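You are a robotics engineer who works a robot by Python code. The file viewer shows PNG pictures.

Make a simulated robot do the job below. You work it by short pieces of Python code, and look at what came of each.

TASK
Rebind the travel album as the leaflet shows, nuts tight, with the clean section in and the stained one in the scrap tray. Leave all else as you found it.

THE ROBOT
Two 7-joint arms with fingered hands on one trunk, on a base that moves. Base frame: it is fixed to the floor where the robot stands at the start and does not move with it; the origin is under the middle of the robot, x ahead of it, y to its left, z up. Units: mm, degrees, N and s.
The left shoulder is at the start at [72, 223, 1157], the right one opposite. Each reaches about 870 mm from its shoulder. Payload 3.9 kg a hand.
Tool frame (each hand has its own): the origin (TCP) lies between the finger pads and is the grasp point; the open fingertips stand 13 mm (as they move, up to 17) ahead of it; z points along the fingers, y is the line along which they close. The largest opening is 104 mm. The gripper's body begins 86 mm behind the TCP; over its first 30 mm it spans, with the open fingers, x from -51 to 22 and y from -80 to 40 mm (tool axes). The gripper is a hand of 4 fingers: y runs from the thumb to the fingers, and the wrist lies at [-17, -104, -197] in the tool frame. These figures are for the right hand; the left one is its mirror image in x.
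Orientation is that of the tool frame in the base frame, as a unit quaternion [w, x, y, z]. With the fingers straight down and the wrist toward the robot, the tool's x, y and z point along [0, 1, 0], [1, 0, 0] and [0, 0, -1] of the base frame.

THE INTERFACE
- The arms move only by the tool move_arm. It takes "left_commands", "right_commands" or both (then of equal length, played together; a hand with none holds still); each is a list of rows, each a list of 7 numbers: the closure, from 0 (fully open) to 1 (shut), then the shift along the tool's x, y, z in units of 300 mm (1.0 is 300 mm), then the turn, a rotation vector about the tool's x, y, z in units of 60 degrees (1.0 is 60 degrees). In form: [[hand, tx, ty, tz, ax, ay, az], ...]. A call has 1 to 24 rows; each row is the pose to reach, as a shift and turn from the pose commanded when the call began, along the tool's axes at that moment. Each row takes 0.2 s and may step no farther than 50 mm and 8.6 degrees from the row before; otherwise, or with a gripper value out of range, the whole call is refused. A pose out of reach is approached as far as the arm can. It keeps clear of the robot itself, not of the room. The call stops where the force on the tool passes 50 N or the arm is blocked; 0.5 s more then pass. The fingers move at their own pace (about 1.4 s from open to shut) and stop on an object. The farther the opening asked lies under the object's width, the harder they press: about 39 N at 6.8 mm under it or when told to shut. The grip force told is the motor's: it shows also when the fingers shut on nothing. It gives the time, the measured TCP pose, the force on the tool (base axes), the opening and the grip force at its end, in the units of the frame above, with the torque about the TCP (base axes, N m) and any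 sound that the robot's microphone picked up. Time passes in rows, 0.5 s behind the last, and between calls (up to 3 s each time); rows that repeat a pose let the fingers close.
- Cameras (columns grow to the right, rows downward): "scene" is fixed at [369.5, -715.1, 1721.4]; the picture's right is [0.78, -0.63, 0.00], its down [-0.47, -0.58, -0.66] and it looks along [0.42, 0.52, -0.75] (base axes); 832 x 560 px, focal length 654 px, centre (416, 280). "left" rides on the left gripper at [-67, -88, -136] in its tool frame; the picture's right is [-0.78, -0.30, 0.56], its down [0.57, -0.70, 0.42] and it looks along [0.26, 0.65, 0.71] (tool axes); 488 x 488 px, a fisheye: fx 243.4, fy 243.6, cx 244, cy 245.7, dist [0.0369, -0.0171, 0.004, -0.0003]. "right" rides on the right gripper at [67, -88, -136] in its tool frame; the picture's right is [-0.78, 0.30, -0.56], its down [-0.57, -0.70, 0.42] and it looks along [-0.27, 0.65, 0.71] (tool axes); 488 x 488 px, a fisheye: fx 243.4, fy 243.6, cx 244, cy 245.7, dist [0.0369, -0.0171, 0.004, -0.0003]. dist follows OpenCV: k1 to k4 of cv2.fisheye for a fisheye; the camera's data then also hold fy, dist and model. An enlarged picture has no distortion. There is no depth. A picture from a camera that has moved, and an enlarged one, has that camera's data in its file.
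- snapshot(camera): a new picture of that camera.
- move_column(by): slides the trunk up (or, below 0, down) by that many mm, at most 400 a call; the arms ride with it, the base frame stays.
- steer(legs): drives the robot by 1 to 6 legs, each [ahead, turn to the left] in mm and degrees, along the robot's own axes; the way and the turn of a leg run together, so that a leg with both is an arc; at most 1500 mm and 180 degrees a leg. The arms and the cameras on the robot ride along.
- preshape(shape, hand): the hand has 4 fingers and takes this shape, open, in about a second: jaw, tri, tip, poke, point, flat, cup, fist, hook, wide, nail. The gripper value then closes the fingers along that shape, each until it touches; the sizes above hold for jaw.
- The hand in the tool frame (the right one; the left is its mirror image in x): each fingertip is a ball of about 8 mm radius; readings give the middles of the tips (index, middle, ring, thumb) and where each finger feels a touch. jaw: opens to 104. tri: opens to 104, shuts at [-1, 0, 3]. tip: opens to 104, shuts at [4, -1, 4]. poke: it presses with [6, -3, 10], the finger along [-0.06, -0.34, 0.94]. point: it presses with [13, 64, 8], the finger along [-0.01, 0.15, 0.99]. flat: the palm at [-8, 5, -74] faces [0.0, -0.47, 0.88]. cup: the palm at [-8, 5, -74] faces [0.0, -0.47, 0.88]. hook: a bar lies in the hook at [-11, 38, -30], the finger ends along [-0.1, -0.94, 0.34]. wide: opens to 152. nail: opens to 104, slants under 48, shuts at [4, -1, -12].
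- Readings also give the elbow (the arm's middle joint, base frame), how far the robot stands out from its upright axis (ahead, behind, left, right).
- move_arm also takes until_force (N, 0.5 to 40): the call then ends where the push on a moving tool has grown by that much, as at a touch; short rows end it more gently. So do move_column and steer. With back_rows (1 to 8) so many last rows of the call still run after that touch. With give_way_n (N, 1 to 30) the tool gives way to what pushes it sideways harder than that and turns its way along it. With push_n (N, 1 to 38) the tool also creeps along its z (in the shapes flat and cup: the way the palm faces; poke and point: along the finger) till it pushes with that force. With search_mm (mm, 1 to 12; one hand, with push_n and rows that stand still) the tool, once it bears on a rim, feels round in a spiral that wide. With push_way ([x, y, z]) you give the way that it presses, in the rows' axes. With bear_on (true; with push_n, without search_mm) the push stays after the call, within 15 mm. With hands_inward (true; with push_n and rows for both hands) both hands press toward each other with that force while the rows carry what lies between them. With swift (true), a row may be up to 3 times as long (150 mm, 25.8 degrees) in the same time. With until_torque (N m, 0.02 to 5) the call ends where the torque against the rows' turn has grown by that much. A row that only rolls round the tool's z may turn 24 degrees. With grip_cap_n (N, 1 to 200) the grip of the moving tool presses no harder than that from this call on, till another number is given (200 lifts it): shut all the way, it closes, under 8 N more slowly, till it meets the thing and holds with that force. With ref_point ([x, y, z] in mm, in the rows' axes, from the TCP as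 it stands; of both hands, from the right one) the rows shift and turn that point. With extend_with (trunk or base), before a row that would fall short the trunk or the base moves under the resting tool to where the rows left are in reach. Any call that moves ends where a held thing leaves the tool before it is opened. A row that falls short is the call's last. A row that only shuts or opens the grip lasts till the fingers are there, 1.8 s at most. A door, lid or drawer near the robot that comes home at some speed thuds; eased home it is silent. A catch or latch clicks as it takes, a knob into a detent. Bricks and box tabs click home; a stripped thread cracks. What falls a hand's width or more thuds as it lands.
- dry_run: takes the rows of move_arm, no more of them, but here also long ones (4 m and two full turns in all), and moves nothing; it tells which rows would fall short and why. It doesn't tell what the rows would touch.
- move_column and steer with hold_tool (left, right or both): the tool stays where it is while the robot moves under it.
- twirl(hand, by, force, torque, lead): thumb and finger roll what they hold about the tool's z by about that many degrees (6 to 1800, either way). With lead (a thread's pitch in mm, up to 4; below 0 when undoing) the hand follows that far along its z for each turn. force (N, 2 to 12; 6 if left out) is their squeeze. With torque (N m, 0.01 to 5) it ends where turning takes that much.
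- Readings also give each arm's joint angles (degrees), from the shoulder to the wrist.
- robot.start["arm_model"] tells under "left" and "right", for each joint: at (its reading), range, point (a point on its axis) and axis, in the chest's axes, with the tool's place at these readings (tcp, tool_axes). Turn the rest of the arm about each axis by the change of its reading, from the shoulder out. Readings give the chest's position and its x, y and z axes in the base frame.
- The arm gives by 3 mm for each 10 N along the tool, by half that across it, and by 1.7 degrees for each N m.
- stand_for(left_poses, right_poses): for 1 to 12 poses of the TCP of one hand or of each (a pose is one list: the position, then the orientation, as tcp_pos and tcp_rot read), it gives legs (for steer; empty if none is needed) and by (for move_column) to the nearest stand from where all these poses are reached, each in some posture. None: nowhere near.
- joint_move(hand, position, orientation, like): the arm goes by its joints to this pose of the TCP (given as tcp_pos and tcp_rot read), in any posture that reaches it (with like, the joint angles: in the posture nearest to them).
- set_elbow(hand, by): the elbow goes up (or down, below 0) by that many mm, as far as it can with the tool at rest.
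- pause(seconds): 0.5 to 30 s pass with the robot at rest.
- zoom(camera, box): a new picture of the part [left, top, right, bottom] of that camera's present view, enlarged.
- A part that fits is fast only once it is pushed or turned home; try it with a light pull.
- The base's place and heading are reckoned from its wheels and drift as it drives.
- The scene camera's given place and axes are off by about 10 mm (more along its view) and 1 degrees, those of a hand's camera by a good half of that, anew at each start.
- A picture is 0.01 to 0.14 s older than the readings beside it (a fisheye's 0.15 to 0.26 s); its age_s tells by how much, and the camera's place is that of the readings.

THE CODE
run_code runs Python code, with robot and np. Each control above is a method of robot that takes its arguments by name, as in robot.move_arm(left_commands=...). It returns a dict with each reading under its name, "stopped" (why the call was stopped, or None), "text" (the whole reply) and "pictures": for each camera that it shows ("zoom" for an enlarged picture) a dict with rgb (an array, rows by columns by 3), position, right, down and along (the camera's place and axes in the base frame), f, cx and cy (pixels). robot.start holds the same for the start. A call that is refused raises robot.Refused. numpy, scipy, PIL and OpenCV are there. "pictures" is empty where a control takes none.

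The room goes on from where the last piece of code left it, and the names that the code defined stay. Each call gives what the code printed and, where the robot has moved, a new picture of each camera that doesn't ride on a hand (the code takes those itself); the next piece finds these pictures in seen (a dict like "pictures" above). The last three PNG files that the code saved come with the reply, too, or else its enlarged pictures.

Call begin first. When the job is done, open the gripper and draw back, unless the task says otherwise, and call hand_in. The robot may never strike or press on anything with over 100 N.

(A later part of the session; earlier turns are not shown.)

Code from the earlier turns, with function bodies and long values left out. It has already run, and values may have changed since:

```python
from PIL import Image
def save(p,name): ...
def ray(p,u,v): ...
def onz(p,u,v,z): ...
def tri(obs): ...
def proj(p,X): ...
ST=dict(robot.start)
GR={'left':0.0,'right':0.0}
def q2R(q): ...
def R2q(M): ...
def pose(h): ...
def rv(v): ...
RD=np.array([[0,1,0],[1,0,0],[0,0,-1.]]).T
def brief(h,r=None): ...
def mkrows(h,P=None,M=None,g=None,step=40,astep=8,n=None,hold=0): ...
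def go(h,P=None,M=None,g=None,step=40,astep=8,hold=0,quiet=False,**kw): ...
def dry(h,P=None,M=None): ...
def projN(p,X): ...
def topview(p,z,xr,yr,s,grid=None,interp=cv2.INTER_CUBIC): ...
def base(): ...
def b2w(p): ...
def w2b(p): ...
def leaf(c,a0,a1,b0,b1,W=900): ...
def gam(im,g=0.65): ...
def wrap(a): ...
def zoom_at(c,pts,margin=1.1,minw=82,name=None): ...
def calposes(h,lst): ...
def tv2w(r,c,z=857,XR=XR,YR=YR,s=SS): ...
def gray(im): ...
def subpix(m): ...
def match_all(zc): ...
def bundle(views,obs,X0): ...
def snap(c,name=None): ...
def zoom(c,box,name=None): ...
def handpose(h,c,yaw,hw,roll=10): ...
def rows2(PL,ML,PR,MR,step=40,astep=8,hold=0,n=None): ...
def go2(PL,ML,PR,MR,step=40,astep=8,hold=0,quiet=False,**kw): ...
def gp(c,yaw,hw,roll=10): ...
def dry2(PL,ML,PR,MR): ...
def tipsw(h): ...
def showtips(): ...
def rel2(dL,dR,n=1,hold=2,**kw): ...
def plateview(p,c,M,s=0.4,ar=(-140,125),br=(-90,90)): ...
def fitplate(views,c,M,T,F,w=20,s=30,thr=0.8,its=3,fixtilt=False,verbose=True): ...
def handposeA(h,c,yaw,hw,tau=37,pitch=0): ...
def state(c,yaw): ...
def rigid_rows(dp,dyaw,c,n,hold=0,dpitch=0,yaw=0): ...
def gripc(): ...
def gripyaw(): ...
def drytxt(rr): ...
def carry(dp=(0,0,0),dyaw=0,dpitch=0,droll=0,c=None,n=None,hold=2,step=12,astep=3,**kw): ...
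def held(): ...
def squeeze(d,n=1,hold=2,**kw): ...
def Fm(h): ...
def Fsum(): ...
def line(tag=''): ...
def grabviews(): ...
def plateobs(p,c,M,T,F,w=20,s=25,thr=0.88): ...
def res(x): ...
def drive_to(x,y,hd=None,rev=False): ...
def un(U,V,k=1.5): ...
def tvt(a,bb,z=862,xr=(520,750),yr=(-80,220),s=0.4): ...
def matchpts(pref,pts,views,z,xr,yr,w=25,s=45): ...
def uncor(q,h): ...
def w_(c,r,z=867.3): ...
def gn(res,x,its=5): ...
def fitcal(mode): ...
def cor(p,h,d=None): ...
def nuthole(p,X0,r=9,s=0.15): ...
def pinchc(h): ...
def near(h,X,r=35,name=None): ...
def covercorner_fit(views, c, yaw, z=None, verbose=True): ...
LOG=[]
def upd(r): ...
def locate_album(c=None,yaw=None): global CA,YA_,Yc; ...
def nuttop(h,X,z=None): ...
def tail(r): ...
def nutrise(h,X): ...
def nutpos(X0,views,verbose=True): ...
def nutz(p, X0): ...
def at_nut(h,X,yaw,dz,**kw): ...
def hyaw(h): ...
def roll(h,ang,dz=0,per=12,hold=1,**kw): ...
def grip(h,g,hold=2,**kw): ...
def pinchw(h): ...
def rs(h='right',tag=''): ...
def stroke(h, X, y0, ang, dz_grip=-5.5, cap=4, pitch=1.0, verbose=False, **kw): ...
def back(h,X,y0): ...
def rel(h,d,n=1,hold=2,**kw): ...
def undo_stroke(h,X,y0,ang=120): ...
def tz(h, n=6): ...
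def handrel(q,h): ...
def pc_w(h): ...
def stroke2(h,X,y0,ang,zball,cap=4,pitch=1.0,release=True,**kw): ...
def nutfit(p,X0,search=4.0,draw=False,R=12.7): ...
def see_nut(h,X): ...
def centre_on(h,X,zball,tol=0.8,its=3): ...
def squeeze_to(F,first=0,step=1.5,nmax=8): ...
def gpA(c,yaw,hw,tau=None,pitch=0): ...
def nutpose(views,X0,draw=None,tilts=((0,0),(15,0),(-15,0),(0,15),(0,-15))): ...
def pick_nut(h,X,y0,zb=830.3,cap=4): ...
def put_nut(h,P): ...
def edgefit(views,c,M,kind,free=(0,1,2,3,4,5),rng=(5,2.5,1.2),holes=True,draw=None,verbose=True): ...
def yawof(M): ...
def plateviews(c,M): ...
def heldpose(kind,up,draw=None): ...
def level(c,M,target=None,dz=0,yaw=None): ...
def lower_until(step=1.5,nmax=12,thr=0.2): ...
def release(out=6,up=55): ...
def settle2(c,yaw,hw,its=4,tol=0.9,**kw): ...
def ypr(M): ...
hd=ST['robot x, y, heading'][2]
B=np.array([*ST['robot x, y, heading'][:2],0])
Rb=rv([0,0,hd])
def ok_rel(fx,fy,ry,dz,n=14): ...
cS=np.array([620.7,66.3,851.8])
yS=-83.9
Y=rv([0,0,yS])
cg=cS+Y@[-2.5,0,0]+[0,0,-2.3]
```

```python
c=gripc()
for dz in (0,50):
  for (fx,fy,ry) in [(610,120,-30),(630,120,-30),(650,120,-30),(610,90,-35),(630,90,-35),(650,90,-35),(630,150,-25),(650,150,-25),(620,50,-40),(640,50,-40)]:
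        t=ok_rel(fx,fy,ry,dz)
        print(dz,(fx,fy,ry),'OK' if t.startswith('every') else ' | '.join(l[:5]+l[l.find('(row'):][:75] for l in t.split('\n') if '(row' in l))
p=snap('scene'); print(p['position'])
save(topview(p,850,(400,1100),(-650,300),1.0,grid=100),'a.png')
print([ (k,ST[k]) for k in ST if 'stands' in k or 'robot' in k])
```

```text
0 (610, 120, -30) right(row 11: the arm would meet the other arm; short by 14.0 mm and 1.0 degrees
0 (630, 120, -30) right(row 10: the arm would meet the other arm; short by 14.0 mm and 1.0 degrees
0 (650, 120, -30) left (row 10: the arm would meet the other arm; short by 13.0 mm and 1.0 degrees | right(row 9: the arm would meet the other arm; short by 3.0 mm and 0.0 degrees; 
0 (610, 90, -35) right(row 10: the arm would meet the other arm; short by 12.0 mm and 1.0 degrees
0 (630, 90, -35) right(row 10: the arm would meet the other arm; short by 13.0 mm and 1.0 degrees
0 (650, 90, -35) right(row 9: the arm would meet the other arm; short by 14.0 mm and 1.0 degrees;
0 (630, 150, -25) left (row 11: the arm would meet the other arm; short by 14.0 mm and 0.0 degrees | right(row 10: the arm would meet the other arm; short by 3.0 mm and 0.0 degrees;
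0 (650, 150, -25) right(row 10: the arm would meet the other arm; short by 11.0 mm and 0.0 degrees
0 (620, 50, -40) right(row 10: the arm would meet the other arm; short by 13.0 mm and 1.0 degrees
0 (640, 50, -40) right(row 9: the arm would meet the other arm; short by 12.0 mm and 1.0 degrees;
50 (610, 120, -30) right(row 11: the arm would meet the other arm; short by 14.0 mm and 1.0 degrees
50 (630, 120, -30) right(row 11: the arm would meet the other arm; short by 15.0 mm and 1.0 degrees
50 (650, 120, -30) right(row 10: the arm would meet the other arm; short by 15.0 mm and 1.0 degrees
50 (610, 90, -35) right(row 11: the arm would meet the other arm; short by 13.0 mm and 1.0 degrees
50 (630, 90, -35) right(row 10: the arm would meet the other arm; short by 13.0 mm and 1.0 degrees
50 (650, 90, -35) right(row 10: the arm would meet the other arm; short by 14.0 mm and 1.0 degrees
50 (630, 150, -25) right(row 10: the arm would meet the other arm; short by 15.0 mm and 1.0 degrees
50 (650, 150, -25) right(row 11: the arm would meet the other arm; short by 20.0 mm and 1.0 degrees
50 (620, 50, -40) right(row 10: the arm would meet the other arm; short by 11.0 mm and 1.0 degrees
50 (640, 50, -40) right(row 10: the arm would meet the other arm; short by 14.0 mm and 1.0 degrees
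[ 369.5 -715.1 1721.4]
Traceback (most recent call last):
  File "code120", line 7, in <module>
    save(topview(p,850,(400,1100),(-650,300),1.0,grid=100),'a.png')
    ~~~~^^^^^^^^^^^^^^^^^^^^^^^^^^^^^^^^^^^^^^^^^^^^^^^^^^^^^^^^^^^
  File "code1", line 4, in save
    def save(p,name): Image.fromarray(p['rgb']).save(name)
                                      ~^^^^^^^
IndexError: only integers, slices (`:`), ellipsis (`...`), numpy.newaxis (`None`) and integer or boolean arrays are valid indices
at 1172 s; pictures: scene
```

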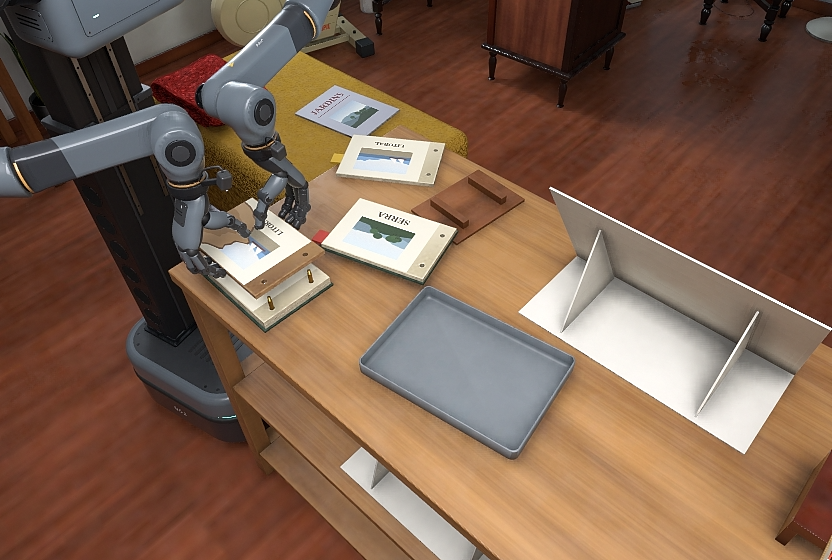

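```python
Image.fromarray(topview(p,850,(400,1100),(-650,300),1.0,grid=100)).save('a.png')
print([ (k,ST[k]) for k in ST if 'stand' in k or 'robot' in k or 'out' in k])
def ok_tau(fx,fy,ry,dz,tau):
    T=B+Rb@[fx,fy,0]; T[2]=c[2]+dz
    t=drytxt(rows2(*gpA(T,hd+ry,74.3,tau=tau),n=16))
    return 'OK' if t.startswith('every') else ' | '.join(l[:5]+l[l.find('(row'):][:60] for l in t.split('\n') if '(row' in l)
for tau in (33,38,42):
  for dz in (0,60):
    for (fx,fy,ry) in [(610,120,-30),(640,100,-35),(630,160,-22),(640,190,-15),(600,160,-28)]:
        print(tau,dz,(fx,fy,ry),ok_tau(fx,fy,ry,dz,tau))
```

```text
[('robot x, y, heading', [599.6, 520.4, -70.2]), ('stands out', [528.0, 243.0, 323.0, 500.0]), ("left joints allow a turn about the tool's z of", [360.0, -40.0]), ("right joints allow a turn about the tool's z of", [30.0, -360.0]), ('left hand out of reach, approached as far as the arm can', 'row 1'), ('right hand out of reach, approached as far as the arm can', "row 5 (row 5: the arm would meet the robot's body; short by 16.0 mm and 0.0 degrees)")]
33 0 (610, 120, -30) right(row 16: the arm would meet the other arm; short by 12.0 mm 
33 0 (640, 100, -35) right(row 13: the arm would meet the other arm; short by 12.0 mm 
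33 0 (630, 160, -22) right(row 15: the arm would meet the other arm; short by 3.0 mm a
33 0 (640, 190, -15) right(row 14: the arm would meet the other arm; short by 3.0 mm a
33 0 (600, 160, -28) right(row 16: the arm would meet the other arm; short by 13.0 mm 
33 60 (610, 120, -30) OK
33 60 (640, 100, -35) right(row 14: the arm would meet the other arm; short by 11.0 mm 
33 60 (630, 160, -22) OK
33 60 (640, 190, -15) right(row 15: the arm would meet the other arm; short by 3.0 mm a
33 60 (600, 160, -28) OK
38 0 (610, 120, -30) OK
38 0 (640, 100, -35) OK
38 0 (630, 160, -22) OK
38 0 (640, 190, -15) OK
38 0 (600, 160, -28) OK
38 60 (610, 120, -30) OK
38 60 (640, 100, -35) OK
38 60 (630, 160, -22) OK
38 60 (640, 190, -15) OK
38 60 (600, 160, -28) OK
42 0 (610, 120, -30) OK
42 0 (640, 100, -35) OK
42 0 (630, 160, -22) OK
42 0 (640, 190, -15) OK
42 0 (600, 160, -28) OK
42 60 (610, 120, -30) OK
42 60 (640, 100, -35) OK
42 60 (630, 160, -22) OK
42 60 (640, 190, -15) OK
42 60 (600, 160, -28) OK
at 1172 s; pictures: scene, a.png
```

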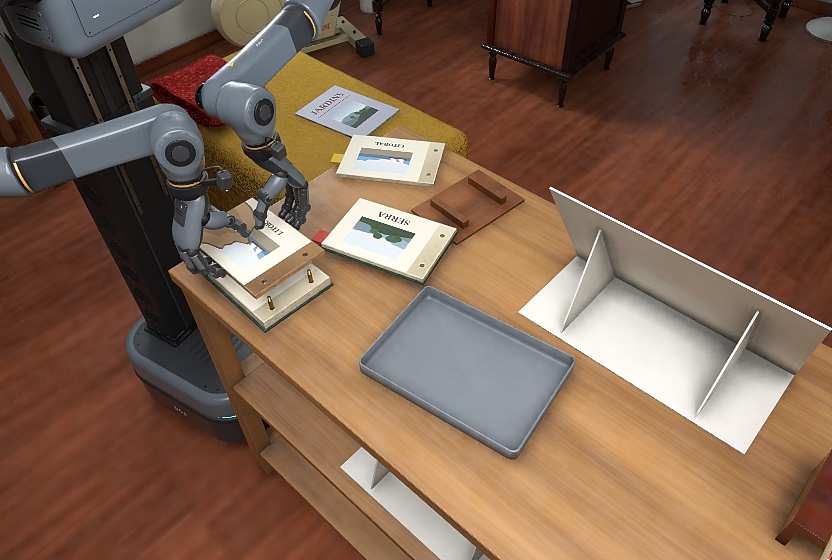

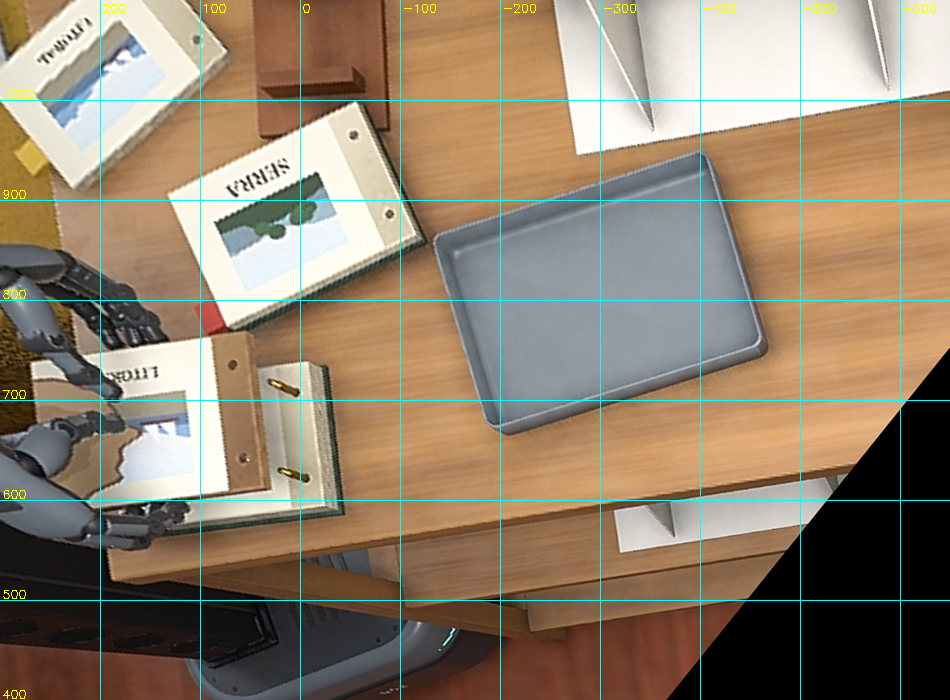

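```python
def lean(dt,n=3,hold=3):
    ax=rv([0,0,gripyaw()])[:,0]; rr={}
    for h,s in (('left',-1),('right',1)):
        p_,M_=pose(h); m=tipsw(h)[[0,2]].mean(0); rows=[]
        for i in range(1,n+1):
            w=ax*s*dt*i/n; d=(rv(w)-np.eye(3))@(p_-m)
            rows.append([GR[h]]+[float(x) for x in M_.T@d/300]+[float(x) for x in M_.T@w/60])
        rr[h+'_commands']=rows+[rows[-1]]*hold
    upd(robot.move_arm(**rr)); line('lean')
lean(2.5); lean(2.5)
squeeze_to(12)
c,M=heldpose('sec',1.5,draw='a.png'); held()
```

```text
lean grip [620.5  68.5 910.4] Fsum [ 0.2  0.3 -2.4] sq 10.1 fz -1.1 -1.3  
lean grip [619.6  68.7 910.3] Fsum [ 0.1  0.1 -2.4] sq 10.3 fz -1.3 -1.1  
squeezed grip [619.3  68.6 910.7] Fsum [ 0.1  0.5 -2.4] sq 12.7 fz -1.1 -1.3  
sec [620.2  67.3 912.1] ypr [-84.06, -2.07, 0.91] inl 109 / 156 rms 0.29
  left [21.7 81.5  0.2] [ 0.9 81.2 -1.1] [-21.7  81.4   0.7] F [-0.2 12.4 -0.8] T [0.35, -0.04, -0.11] y [38.7, 39.3, 38.6, -39.8] gf 0.0
  right [ 21.4 -81.6  -0.2] [  0.4 -80.9  -1.8] [-21.4 -81.3  -0.6] F [  0.5 -13.8  -0.7] T [-0.34, -0.04, 0.09] y [39.2, 39.7, 39.4, -39.3] gf 0.1
  grip [619.3  68.6 910.7] -83.37
at 1177 s; pictures: scene, a.png
```

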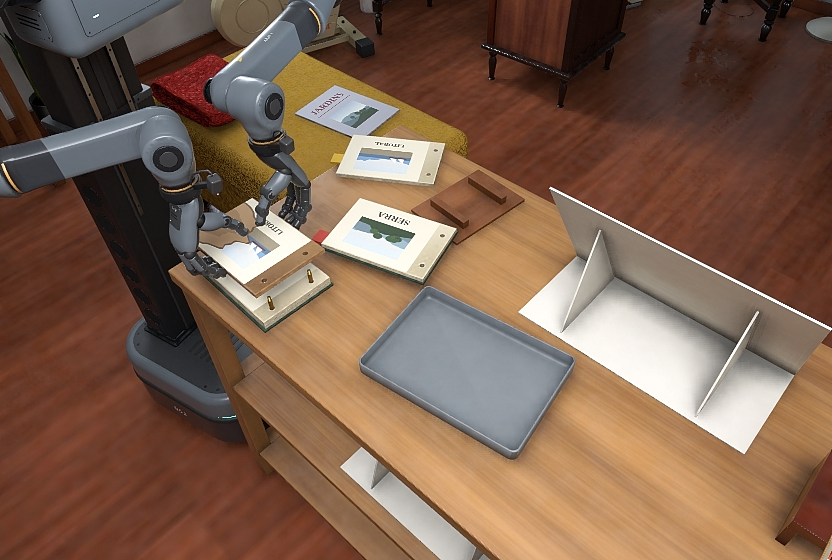

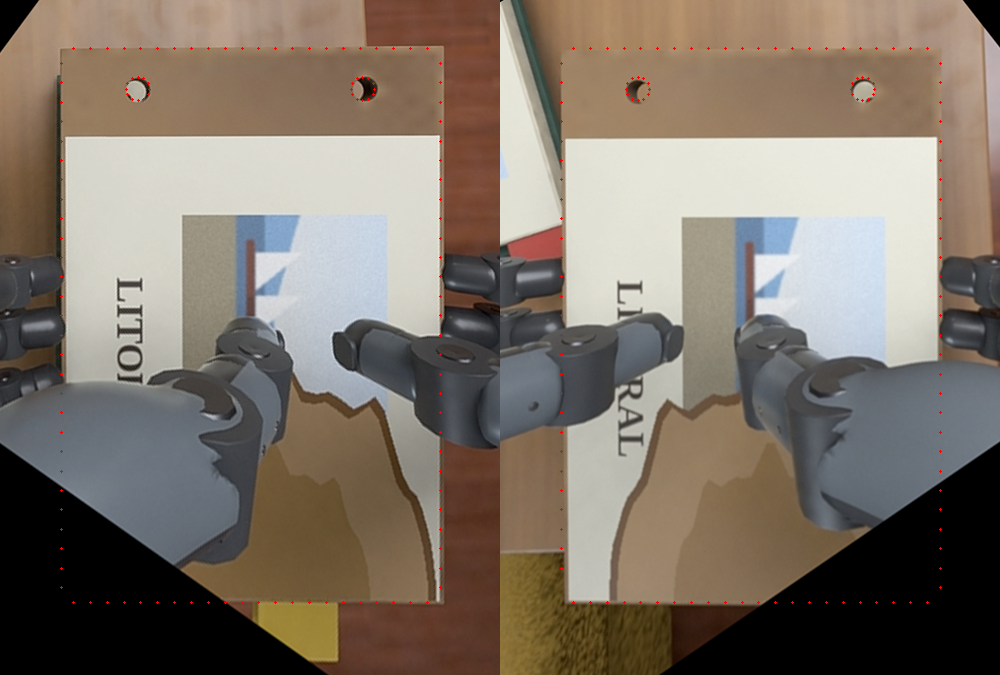

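```python
c=gripc()
for dz in (0,40):
  for (fx,fy,ry) in [(620,150,-33),(645,150,-33),(595,150,-33),(620,175,-33),(620,125,-33),(620,150,-38),(620,100,-40),(600,100,-43),(590,50,-50)]:
        t=ok_rel(fx,fy,ry,dz); th=np.radians(-73.3-ry-8)
        print(dz,(fx,fy,ry),'D',round(fx*np.cos(th)-fy*np.sin(th)-197),'OK' if t.startswith('every') else ' | '.join(l[:5]+l[l.find('(row'):][:75] for l in t.split('\n') if '(row' in l))
```

```text
0 (620, 150, -33) D 327 right(row 14: the arm would meet the robot's body; short by 9.0 mm and 1.0 degre
0 (645, 150, -33) D 344 OK
0 (595, 150, -33) D 311 right(row 14: the arm would meet the robot's body; short by 20.0 mm and 1.0 degr
0 (620, 175, -33) D 346 right(row 13: the arm would meet the robot's body; short by 6.0 mm and 0.0 degre
0 (620, 125, -33) D 309 OK
0 (620, 150, -38) D 357 right(row 13: the arm would meet the robot's body; short by 20.0 mm and 1.0 degr
0 (620, 100, -40) D 335 right(row 14: the arm would meet the robot's body; short by 15.0 mm and 1.0 degr
0 (600, 100, -43) D 336 right(row 13: the arm would meet the robot's body; short by 18.0 mm and 2.0 degr
0 (590, 50, -50) D 333 right(row 12: the arm would meet the robot's body; short by 4.0 mm and 1.0 degre
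40 (620, 150, -33) D 327 right(row 14: the arm would meet the robot's body; short by 6.0 mm and 0.0 degre
40 (645, 150, -33) D 344 OK
40 (595, 150, -33) D 311 right(row 14: the arm would meet the robot's body; short by 19.0 mm and 1.0 degr
40 (620, 175, -33) D 346 right(row 13: the arm would meet the robot's body; short by 5.0 mm and 0.0 degre
40 (620, 125, -33) D 309 OK
40 (620, 150, -38) D 357 right(row 13: the arm would meet the robot's body; short by 20.0 mm and 1.0 degr
40 (620, 100, -40) D 335 right(row 14: the arm would meet the robot's body; short by 13.0 mm and 1.0 degr
40 (600, 100, -43) D 336 right(row 13: the arm would meet the robot's body; short by 18.0 mm and 2.0 degr
40 (590, 50, -50) D 333 right(row 12: the arm would meet the robot's body; short by 4.0 mm and 1.0 degre
at 1177 s; pictures: scene
```

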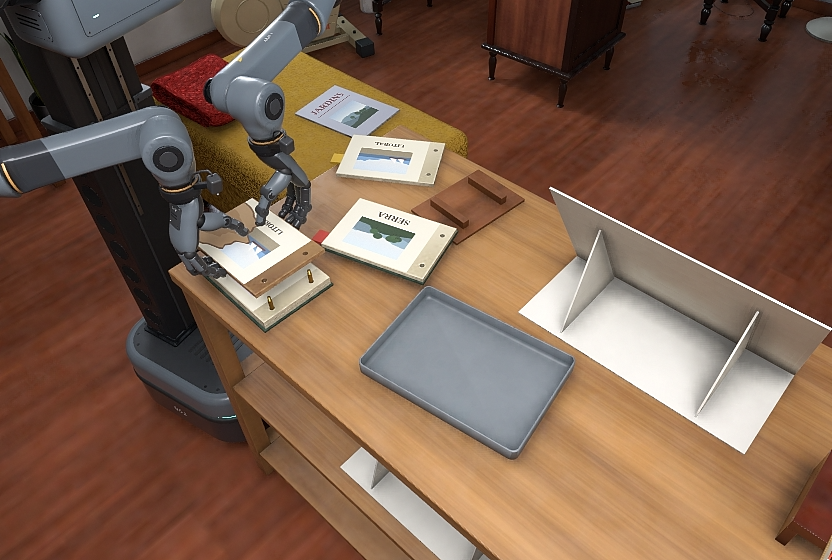

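```python
last=None
for l in LOG:
    b=l.get('robot x, y, heading')
    if b and (last is None or np.hypot(b[0]-last[0],b[1]-last[1])>8 or abs(b[2]-last[2])>2): print(l['t'],b,l.get('stands out'),l.get('stopped')); last=b
pl=snap('left'); pr=snap('right'); Image.fromarray(np.hstack([pl['rgb'],pr['rgb']])).save('a.png')
```

```text
477.5 [603.9, 518.3, -82.5] [480.0, 237.0, 422.0, 387.0] None
988.2 [599.6, 520.4, -70.3] [514.0, 243.0, 583.0, 479.0] None
at 1177 s; pictures: a.png
```

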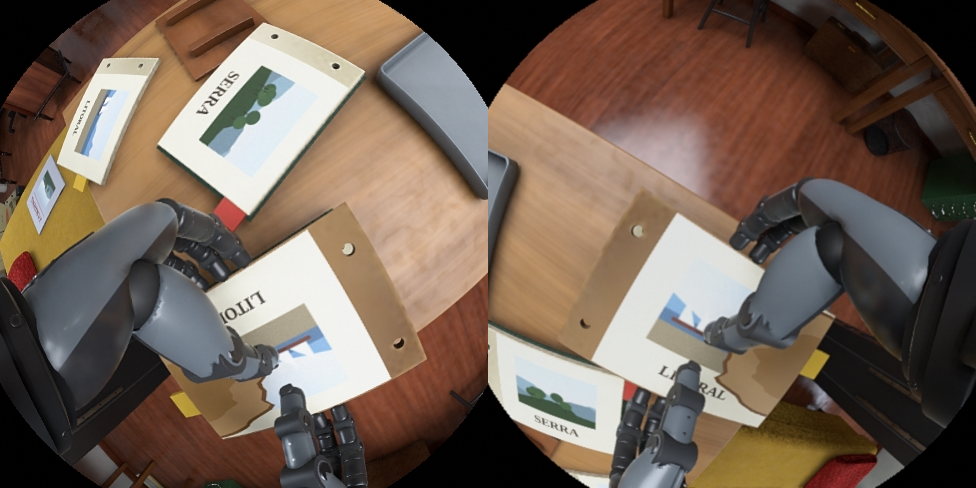

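```python
ims=[topview(q,0,(-1400,1400),(-1200,1800),5.0,grid=500) for q in (pr,pl,snap('scene'))]
Image.fromarray(gam(np.hstack(ims),0.7)).save('a.png')
```

```text
at 1177 s; pictures: a.png
```

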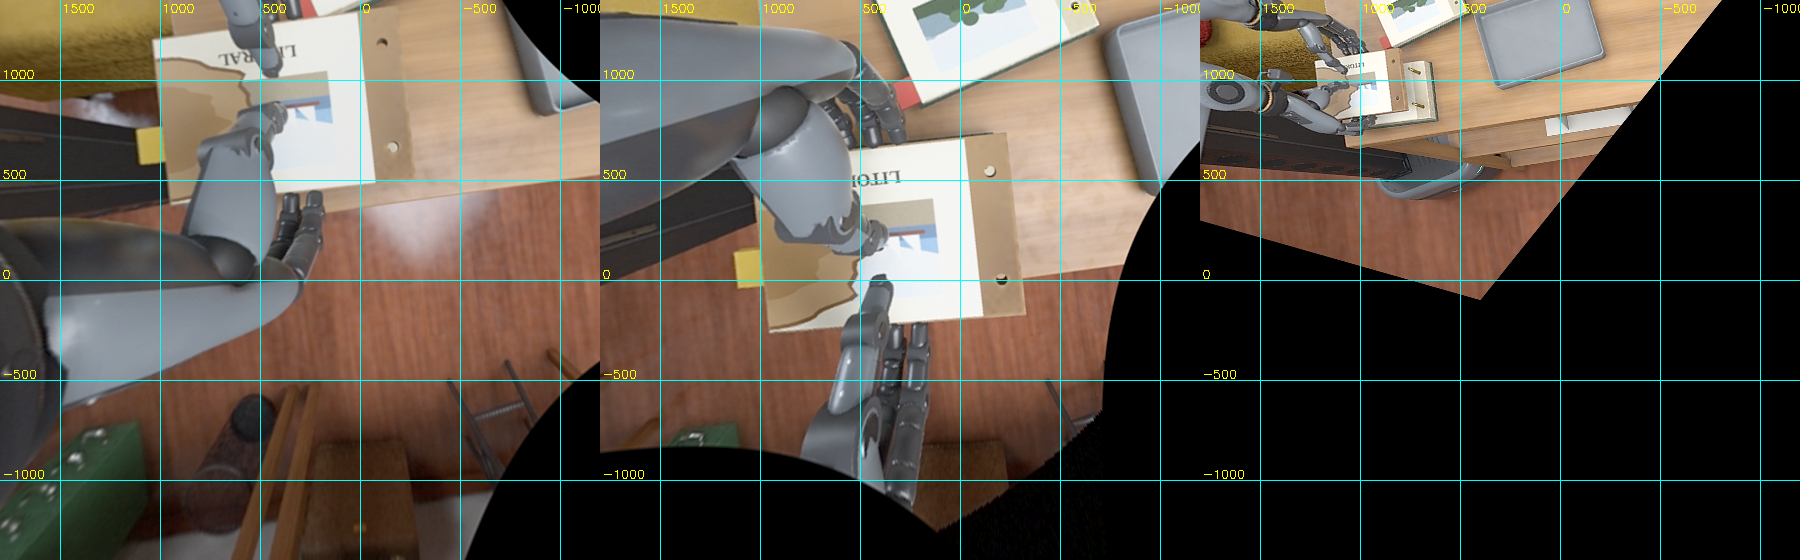

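```python
HOME=(599.6,520.4,-70.3)
upd(robot.move_column(by=30)); line('col')
upd(robot.steer(legs=[[-50,0]])); line('back'); print(ST['robot x, y, heading'])
upd(robot.steer(legs=[[0,float(8-ST['robot x, y, heading'][2])]])); line('turn'); print(ST['robot x, y, heading'])
c,M=heldpose('sec',1.5); print(c-gripc())
```

```text
col grip [620.7  66.9 940.9] Fsum [-0.3 -0.4 -1.5] sq 13.0 fz -1.3 -0.2  
back grip [602.  116.7 942. ] Fsum [ 1.  -0.6 -2. ] sq 12.9 fz -0.6 -1.4  
[584.3, 571.3, -70.1]
turn grip [1031.6  498.1  942. ] Fsum [-0.8  2.2 -2. ] sq 12.4 fz -0.9 -1.1  
[585.7, 567.3, 8.6]
sec [1033.5  497.1  942.6] ypr [-4.74, -1.83, 0.9] inl 110 / 171 rms 0.3
[ 2.  -1.1  0.6]
at 1184 s; pictures: scene, 1431_zoom.png, 1433_zoom.png
```

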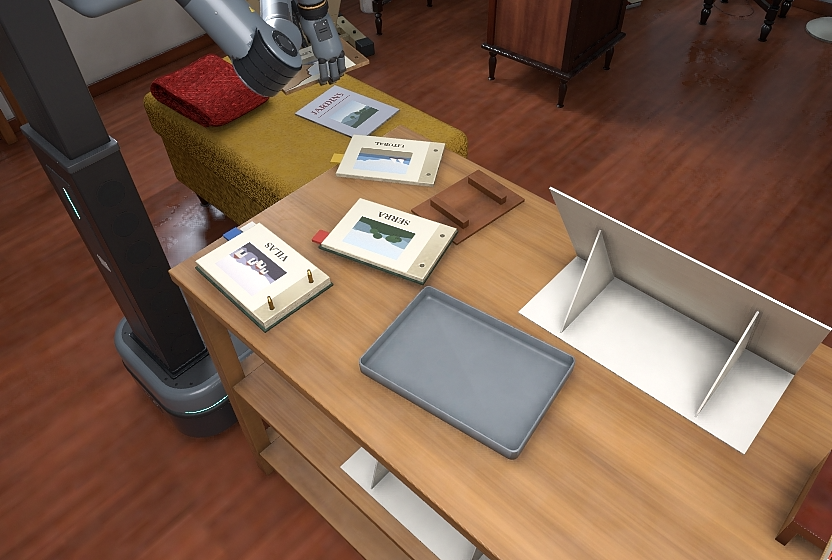

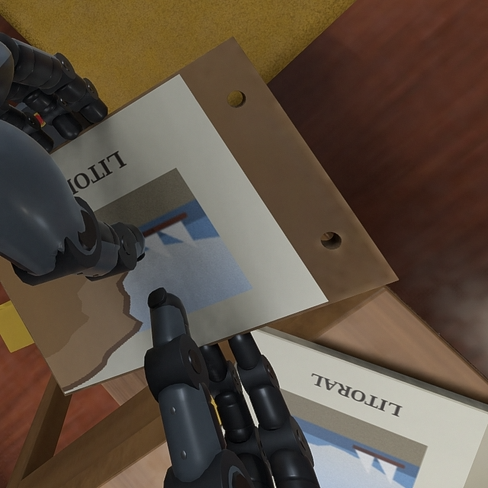

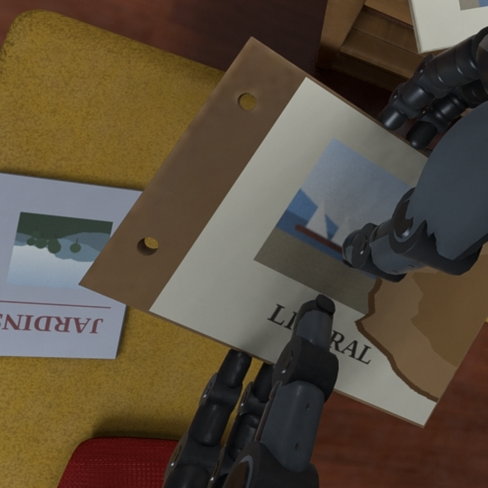

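```python
upd(robot.steer(legs=[[-440,0]])); line('back'); print(ST['robot x, y, heading'])
if not ST['stopped']:
    upd(robot.steer(legs=[[0,float(-89-ST['robot x, y, heading'][2])]])); line('turn'); print(ST['robot x, y, heading'])
c,M=heldpose('sec',1.5); print(c-gripc())
```

```text
!! heard: thud, thud
back grip [591.6 434.  941.9] Fsum [ 0.7 -1.1 -0.4] sq 0.7 fz -0.6 0.2  ['heard: thud, thud']
[147.0, 501.8, 8.2]
turn grip [  7.3  72.6 940.1] Fsum [-0.5  0.5  0.7] sq 0.5 fz 0.0 0.7  
[143.1, 501.9, -90.6]
sec [  8.   72.1 945.5] ypr [-102.94, 6.72, -3.1] inl 10 / 16 rms 0.22
[ 0.7 -0.6  5.4]
at 1196 s; pictures: scene, 1438_zoom.png, 1440_zoom.png
```

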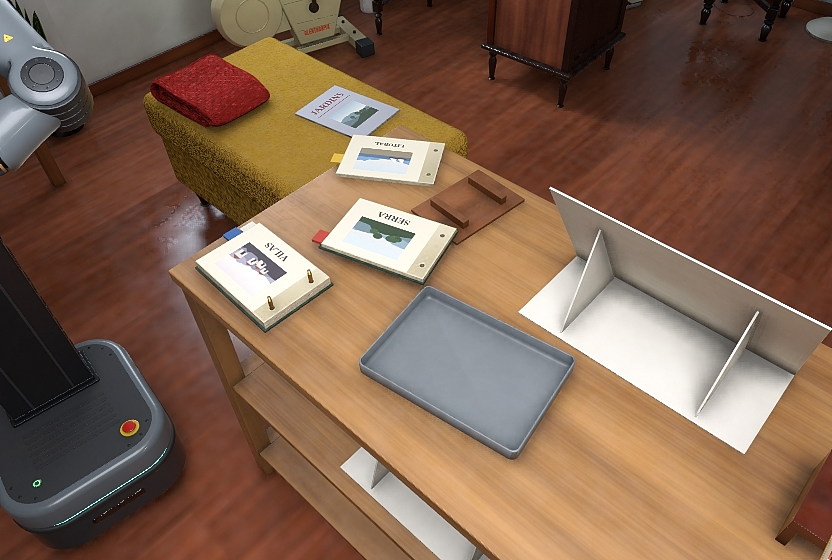

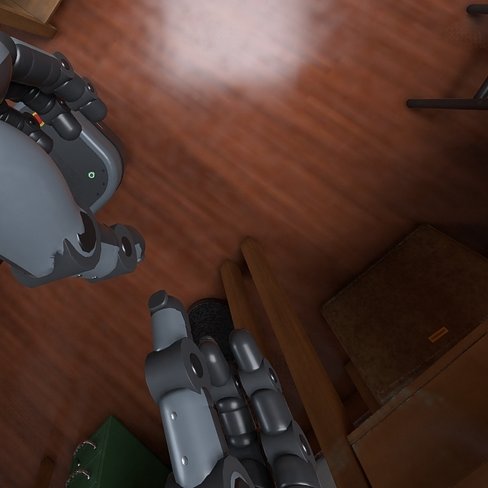

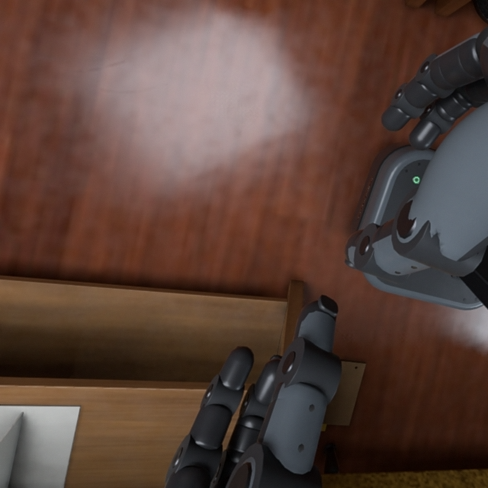

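```python
for l in LOG[-4:]:
    print(l['t'],l.get('robot x, y, heading'),l.get('left_tcp_pos'),l.get('right_tcp_pos'),l.get('left_wrist_force'),l.get('right_wrist_force'),l.get('stopped'))
print(LOG[-2]['text'])
pl=snap('left'); pr=snap('right'); Image.fromarray(gam(np.hstack([pl['rgb'],pr['rgb']]),0.7)).save('a.png')
ims=[topview(q,0,(0,1400),(-200,1200),2.5,grid=200) for q in (pl,snap('scene'))]
Image.fromarray(gam(np.hstack(ims),0.7)).save('b.png')
```

```text
1179.4 [584.3, 571.3, -70.1] [655.6, 111.3, 966.9] [551.0, 99.6, 968.5] [12.5, 1.7, -0.6] [-13.0, -2.8, -1.4] None
1183.8 [585.7, 567.3, 8.6] [1047.3, 549.5, 967.4] [1038.3, 444.9, 968.0] [1.2, 13.5, -0.9] [-1.8, -11.2, -1.1] None
1190.9 [147.0, 501.8, 8.2] [607.1, 485.5, 967.4] [598.7, 380.1, 967.5] [0.0, 0.1, -0.6] [0.6, -1.3, 0.2] None
1195.5 [143.1, 501.9, -90.6] [55.7, 48.4, 965.8] [-46.9, 74.9, 965.5] [0.9, 0.7, 0.0] [-0.3, -0.3, 0.7] None
t: 1190.9
left_tcp_pos: [607.1, 485.5, 967.4]
left_tcp_rot: [0.02, 0.025, 0.948, -0.316]
left_wrist_force: [0.0, 0.1, -0.6]
left_wrist_torque: [0.0, -0.03, 0.03]
left_grip_width: 62.6
left_grip_force: 0.0
left_shape: jaw
left_fingertips: [[-10.1, 38.7, 4.3], [11.1, 38.9, 3.5], [32.9, 39.6, 0.4], [-0.4, -39.8, 2.7]]
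left_joint angles: [57.3, 26.9, -81.0, 102.5, 56.5, -81.3, 167.9]
left_elbow: [434.0, 834.0, 1245.8]
right_tcp_pos: [598.7, 380.1, 967.5]
right_tcp_rot: [-0.31, 0.948, -0.053, 0.051]
right_wrist_force: [0.6, -1.3, 0.2]
right_wrist_torque: [-0.02, -0.01, -0.05]
right_grip_width: 62.1
right_grip_force: 0.0
right_shape: jaw
right_fingertips: [[9.8, 37.7, 3.8], [-10.3, 39.2, 3.7], [-32.5, 38.6, 0.6], [-0.6, -39.3, 2.3]]
right_joint angles: [5.7, 50.3, -37.6, 126.7, 38.3, -92.7, 158.1]
right_elbow: [326.8, 92.5, 1183.4]
trunk travel left (down, up): [-830.0, 110.0]
robot x, y, heading: [147.0, 501.8, 8.2]
stands out: [531.0, 240.0, 341.0, 510.0]
chest position: [143.3, 504.6, 1377.5]
chest axes: [[0.9895, 0.1445, 0.0015], [-0.1445, 0.9895, 0.0001], [-0.0015, -0.0003, 1.0]]
heard: thud, thud
at 1196 s; pictures: a.png, b.png
```

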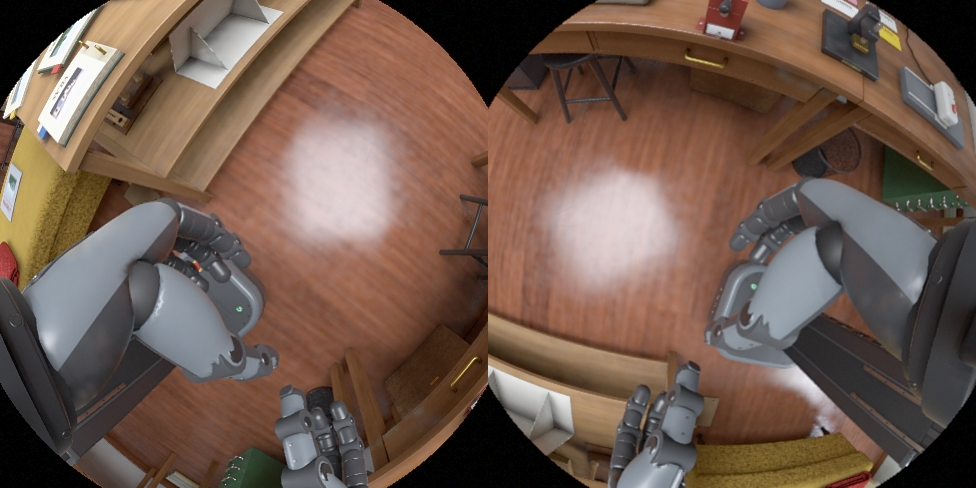

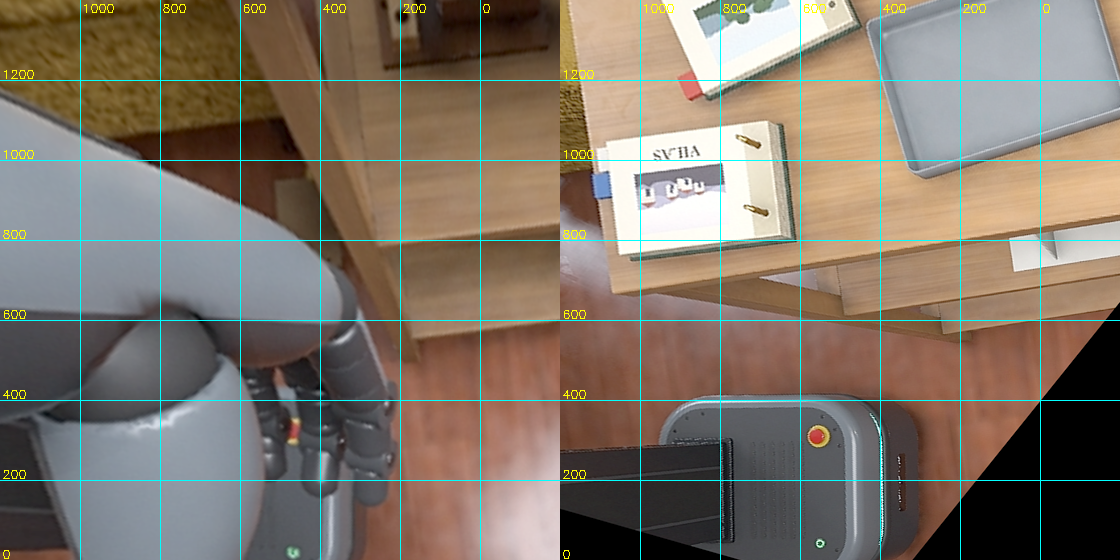

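```python
for l in LOG[-8:-1]:
    if 'left_tcp_pos' in l: print(l['t'],round(np.linalg.norm(np.array(l['left_tcp_pos'])-l['right_tcp_pos']),1),[x for x in l['text'].split('\n') if 'touch' in x])
upd(robot.steer(legs=[[-170,0]])); print(ST['robot x, y, heading'],ST['stopped'])
upd(robot.steer(legs=[[0,float(0-ST['robot x, y, heading'][2])]])); print(ST['robot x, y, heading'],ST['stopped'])
upd(robot.steer(legs=[[100,0]])); print(ST['robot x, y, heading'],ST['stopped'])
pl=snap('left'); pr=snap('right'); Image.fromarray(gam(np.hstack([pl['rgb'],pr['rgb']]),0.7)).save('a.png')
zs=[zoom_at(h,[[x,y,0] for x in (600,1100) for y in (200,650)],1.0)[1] for h in ('left','right')]
Image.fromarray(gam(np.hstack([topview(q,9,(500,1200),(100,750),1.2,grid=100) for q in zs]),0.6)).save('b.png')
```

```text
1174.2 105.3 ['left_touch: [[-9.7, 34.3, 8.2], [10.8, 34.2, 6.1], [33.4, 33.4, 3.6], -]', 'right_touch: [[10.1, 34.1, 8.3], [-11.3, 34.6, 7.5], [-33.0, 33.4, 4.4], -]']
1175.6 104.9 ['left_touch: [[-9.6, 34.5, 7.8], [10.9, 35.5, 6.6], [32.4, 33.3, 4.1], -]', 'right_touch: [[10.6, 33.7, 8.0], [-11.8, 34.9, 7.1], [-33.2, 33.0, 4.0], -]']
1176.8 104.2 ['left_touch: [[-9.8, 34.0, 7.3], [11.3, 34.7, 7.1], [32.3, 33.9, 4.3], -]', 'right_touch: [[9.8, 34.2, 7.1], [-11.3, 35.4, 6.9], [-32.8, 33.7, 3.7], -]']
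1177.9 104.4 ['left_touch: [[-9.7, 33.9, 6.9], [11.8, 35.5, 6.8], [33.5, 33.9, 3.5], -]', 'right_touch: [[10.0, 33.9, 5.9], [-11.0, 34.7, 7.2], [-32.1, 33.6, 3.8], -]']
1179.4 105.3 ['left_touch: [[-9.5, 33.9, 6.9], [11.2, 34.8, 7.6], [33.2, 35.0, 4.6], -]', 'right_touch: [[9.6, 34.0, 8.4], [-10.5, 34.6, 6.7], [-33.1, 33.2, 3.9], -]']
1183.8 105.0 ['left_touch: [[-9.2, 33.8, 8.2], [11.1, 35.5, 6.7], [33.8, 34.3, 3.5], -]', 'right_touch: [[10.1, 33.8, 9.2], [-10.7, 35.0, 6.9], [-32.7, 34.2, 3.5], -]']
1190.9 105.7 []
[147.3, 674.8, -90.6] None
[148.0, 674.2, 1.2] None
[249.7, 678.0, 1.3] None
at 1204 s; pictures: scene, a.png, b.png
```

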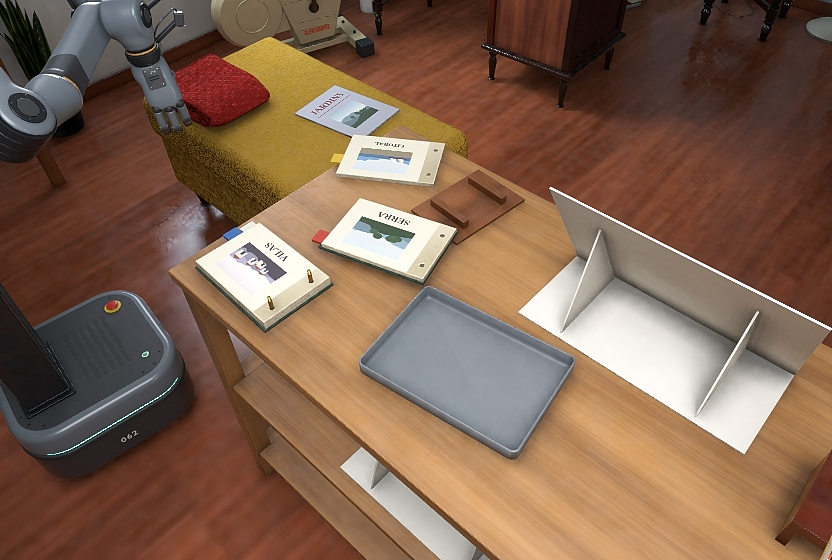

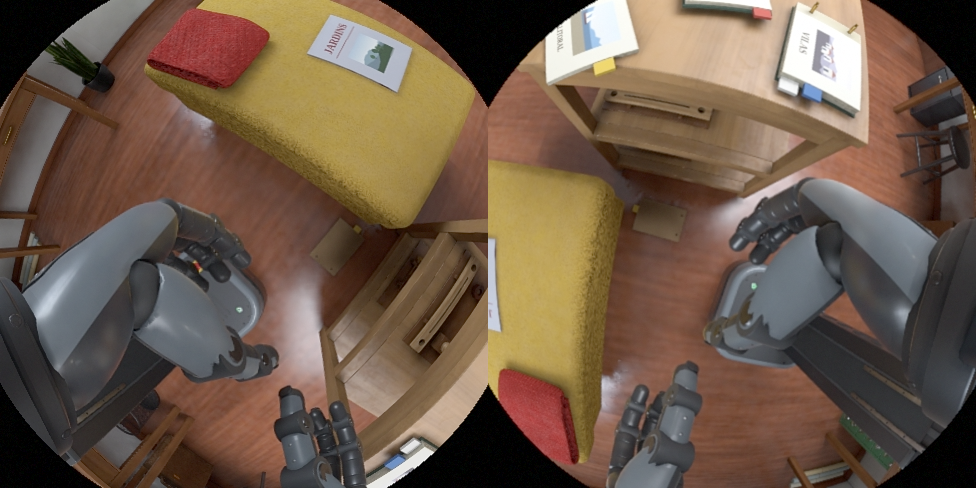

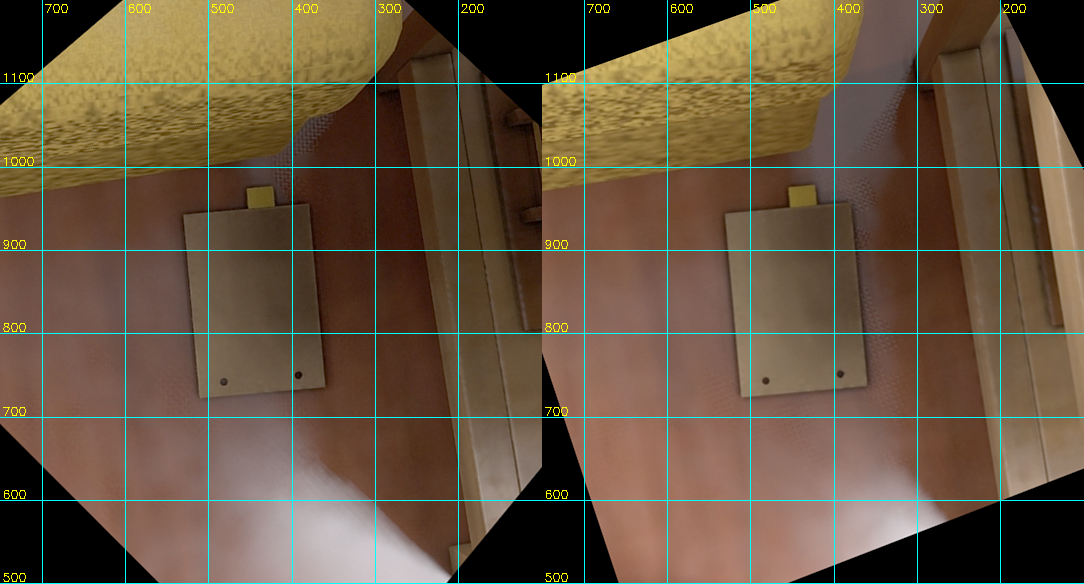

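```python
upd(robot.steer(legs=[[-130,0]])); print(ST['robot x, y, heading'],ST['stopped'])
B=np.array([*ST['robot x, y, heading'][:2],0]); hd=ST['robot x, y, heading'][2]; Rb=rv([0,0,hd])
gl=gpA(B+Rb@[450,200,940],hd+5,80,tau=36)
print(RD, dry('left',gl[0],gl[1]))
go('left',gl[0],gl[1],hold=1)
PR=np.array([685,462,960.]); MR=rv([0,0,3])@RD
print(dry('right',PR,MR))
```

```text
[115.0, 672.3, 1.3] None
[[ 0.  1.  0.]
 [ 1.  0.  0.]
 [ 0.  0. -1.]] every row is in reach
left fingertips at the last pose, as now bent (base frame): [[571.0, 973.0, 940.0], [551.0, 970.0, 939.0], [529.0, 968.0, 941.0], [569.0, 909.0, 987.0]]
left t 1207.8 pos [565.4 941.8 965.5] z [0.14, -0.58, -0.8] y [-0.1, 0.8, -0.59] F [0.0, 0.4, -0.7] T [0.01, 0.04, -0.02] w 62.6 gf 0.0 stop None
every row is in reach
right fingertips at the last pose, as now bent (base frame): [[722.0, 474.0, 955.0], [724.0, 453.0, 956.0], [726.0, 431.0, 959.0], [645.0, 460.0, 956.0]]
at 1208 s; pictures: scene
```

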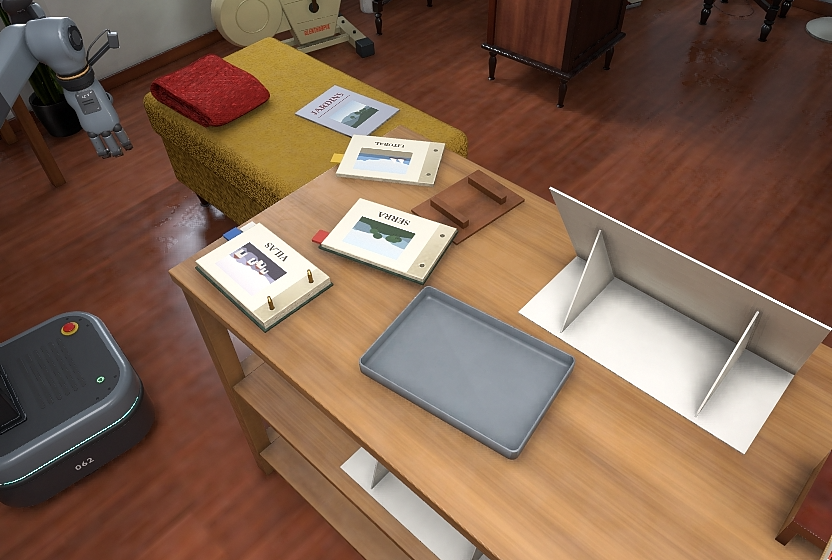

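```python
go('right',PR,MR,hold=1)
upd(robot.preshape(shape='flat',hand='right')); GR['right']=0
print(ST['right_elbow'],ST['left_elbow'],ST['right_joint angles'],ST['stands out'],tipsw('right'),ST['trunk travel left (down, up)'])
pl=snap('left'); pr=snap('right'); Image.fromarray(gam(np.hstack([pl['rgb'],pr['rgb']]),0.7)).save('a.png')
```

```text
right t 1211.1 pos [685.5 462.4 959.8] z [0.0, -0.0, -1.0] y [1.0, 0.05, 0.0] F [-0.1, 0.2, 0.5] T [0.0, -0.02, 0.0] w 62.1 gf 0.1 stop None
[328.7, 222.3, 1261.4] [291.9, 1167.2, 1347.5] [30.1, 63.4, -63.5, 107.9, 20.0, -49.6, 70.9] [674.0, 240.0, 563.0, 529.0] [[ 774.8  483.6  979.8]
 [ 784.5  457.   973.4]
 [ 778.   428.8  977. ]
 [ 736.3  512.2 1004. ]] [-830.0, 110.0]
at 1212 s; pictures: scene, a.png
```

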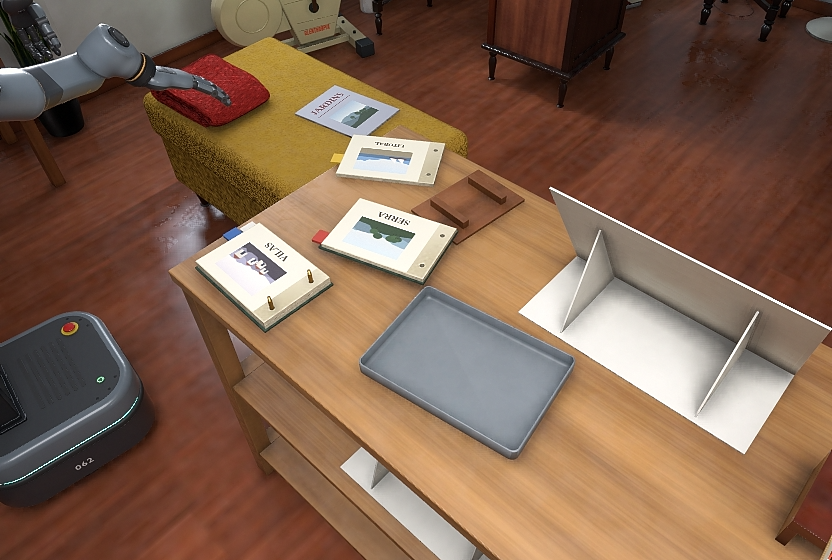

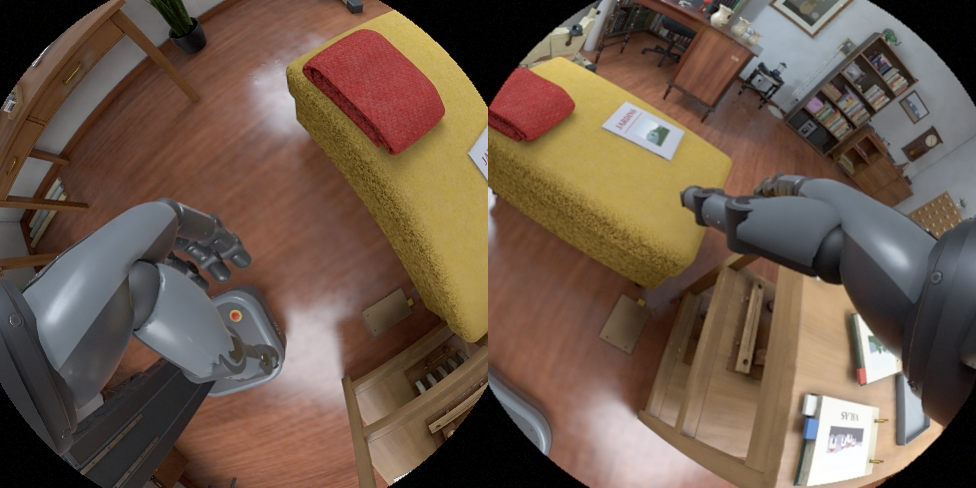

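```python
for uv in [(196,98),(88,205),(68,158)]: print(onz(pl,*uv,0))
upd(robot.set_elbow(hand='right',by=-90)); print(ST['right_elbow'],ST['right_joint angles'],ST['stands out'],pose('right')[0])
```

```text
[ 482.  1891.3    0. ]
[-478.6 1754.3    0. ]
[-560.4 2225.3    0. ]
[273.4, 268.9, 1173.6] [12.1, 45.4, -37.3, 106.3, 16.4, -59.1, 47.7] [680.0, 240.0, 563.0, 493.0] [685.  462.8 959.7]
at 1213 s; pictures: scene
```

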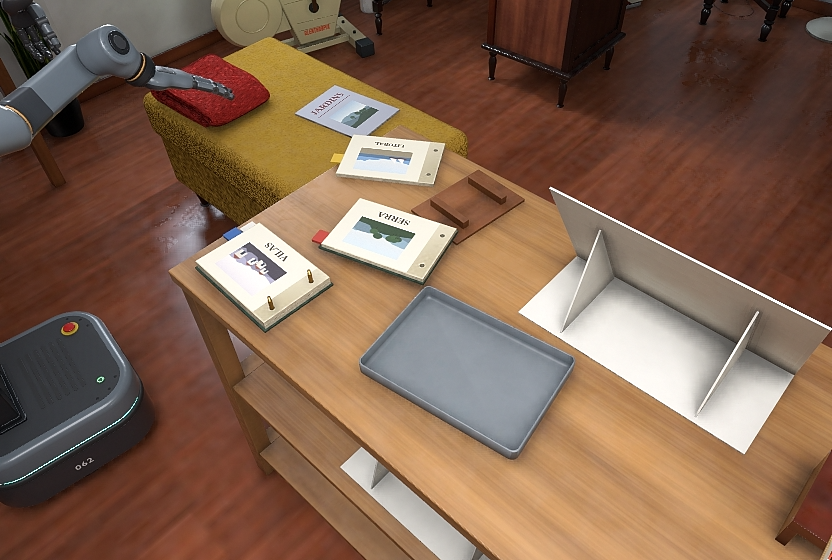

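```python
for d in (-280,-280,-250):
    upd(robot.move_column(by=d)); print(ST['chest position'],pose('right')[0],pose('left')[0],ST['right_wrist_force'],ST['left_wrist_force'],ST['stopped'])
    if ST['stopped']: break
pl=snap('left'); pr=snap('right'); Image.fromarray(gam(np.hstack([pl['rgb'],pr['rgb']]),0.7)).save('a.png')
Image.fromarray(gam(topview(pr,9,(500,1100),(200,750),1.0,grid=100),0.6)).save('b.png'); print(tipsw('right'))
```

```text
[117.3, 677.1, 1099.1] [683.8 462.2 680.8] [564.6 942.  686.6] [0.4, 0.0, 0.8] [-0.2, 0.0, 0.1] None
[117.0, 676.2, 818.8] [685.1 461.8 399.6] [564.9 942.5 406.9] [-0.5, 0.5, 1.0] [-0.2, -0.4, 0.0] None
[117.0, 675.8, 567.6] [685.2 461.8 150.4] [564.8 942.2 155.6] [-0.2, 0.2, 0.6] [-0.2, 0.1, 0.3] None
[[779.1 483.2 175. ]
 [792.1 456.  169.6]
 [784.4 428.  174.7]
 [738.6 505.6 197.6]]
at 1225 s; pictures: scene, a.png, b.png
```

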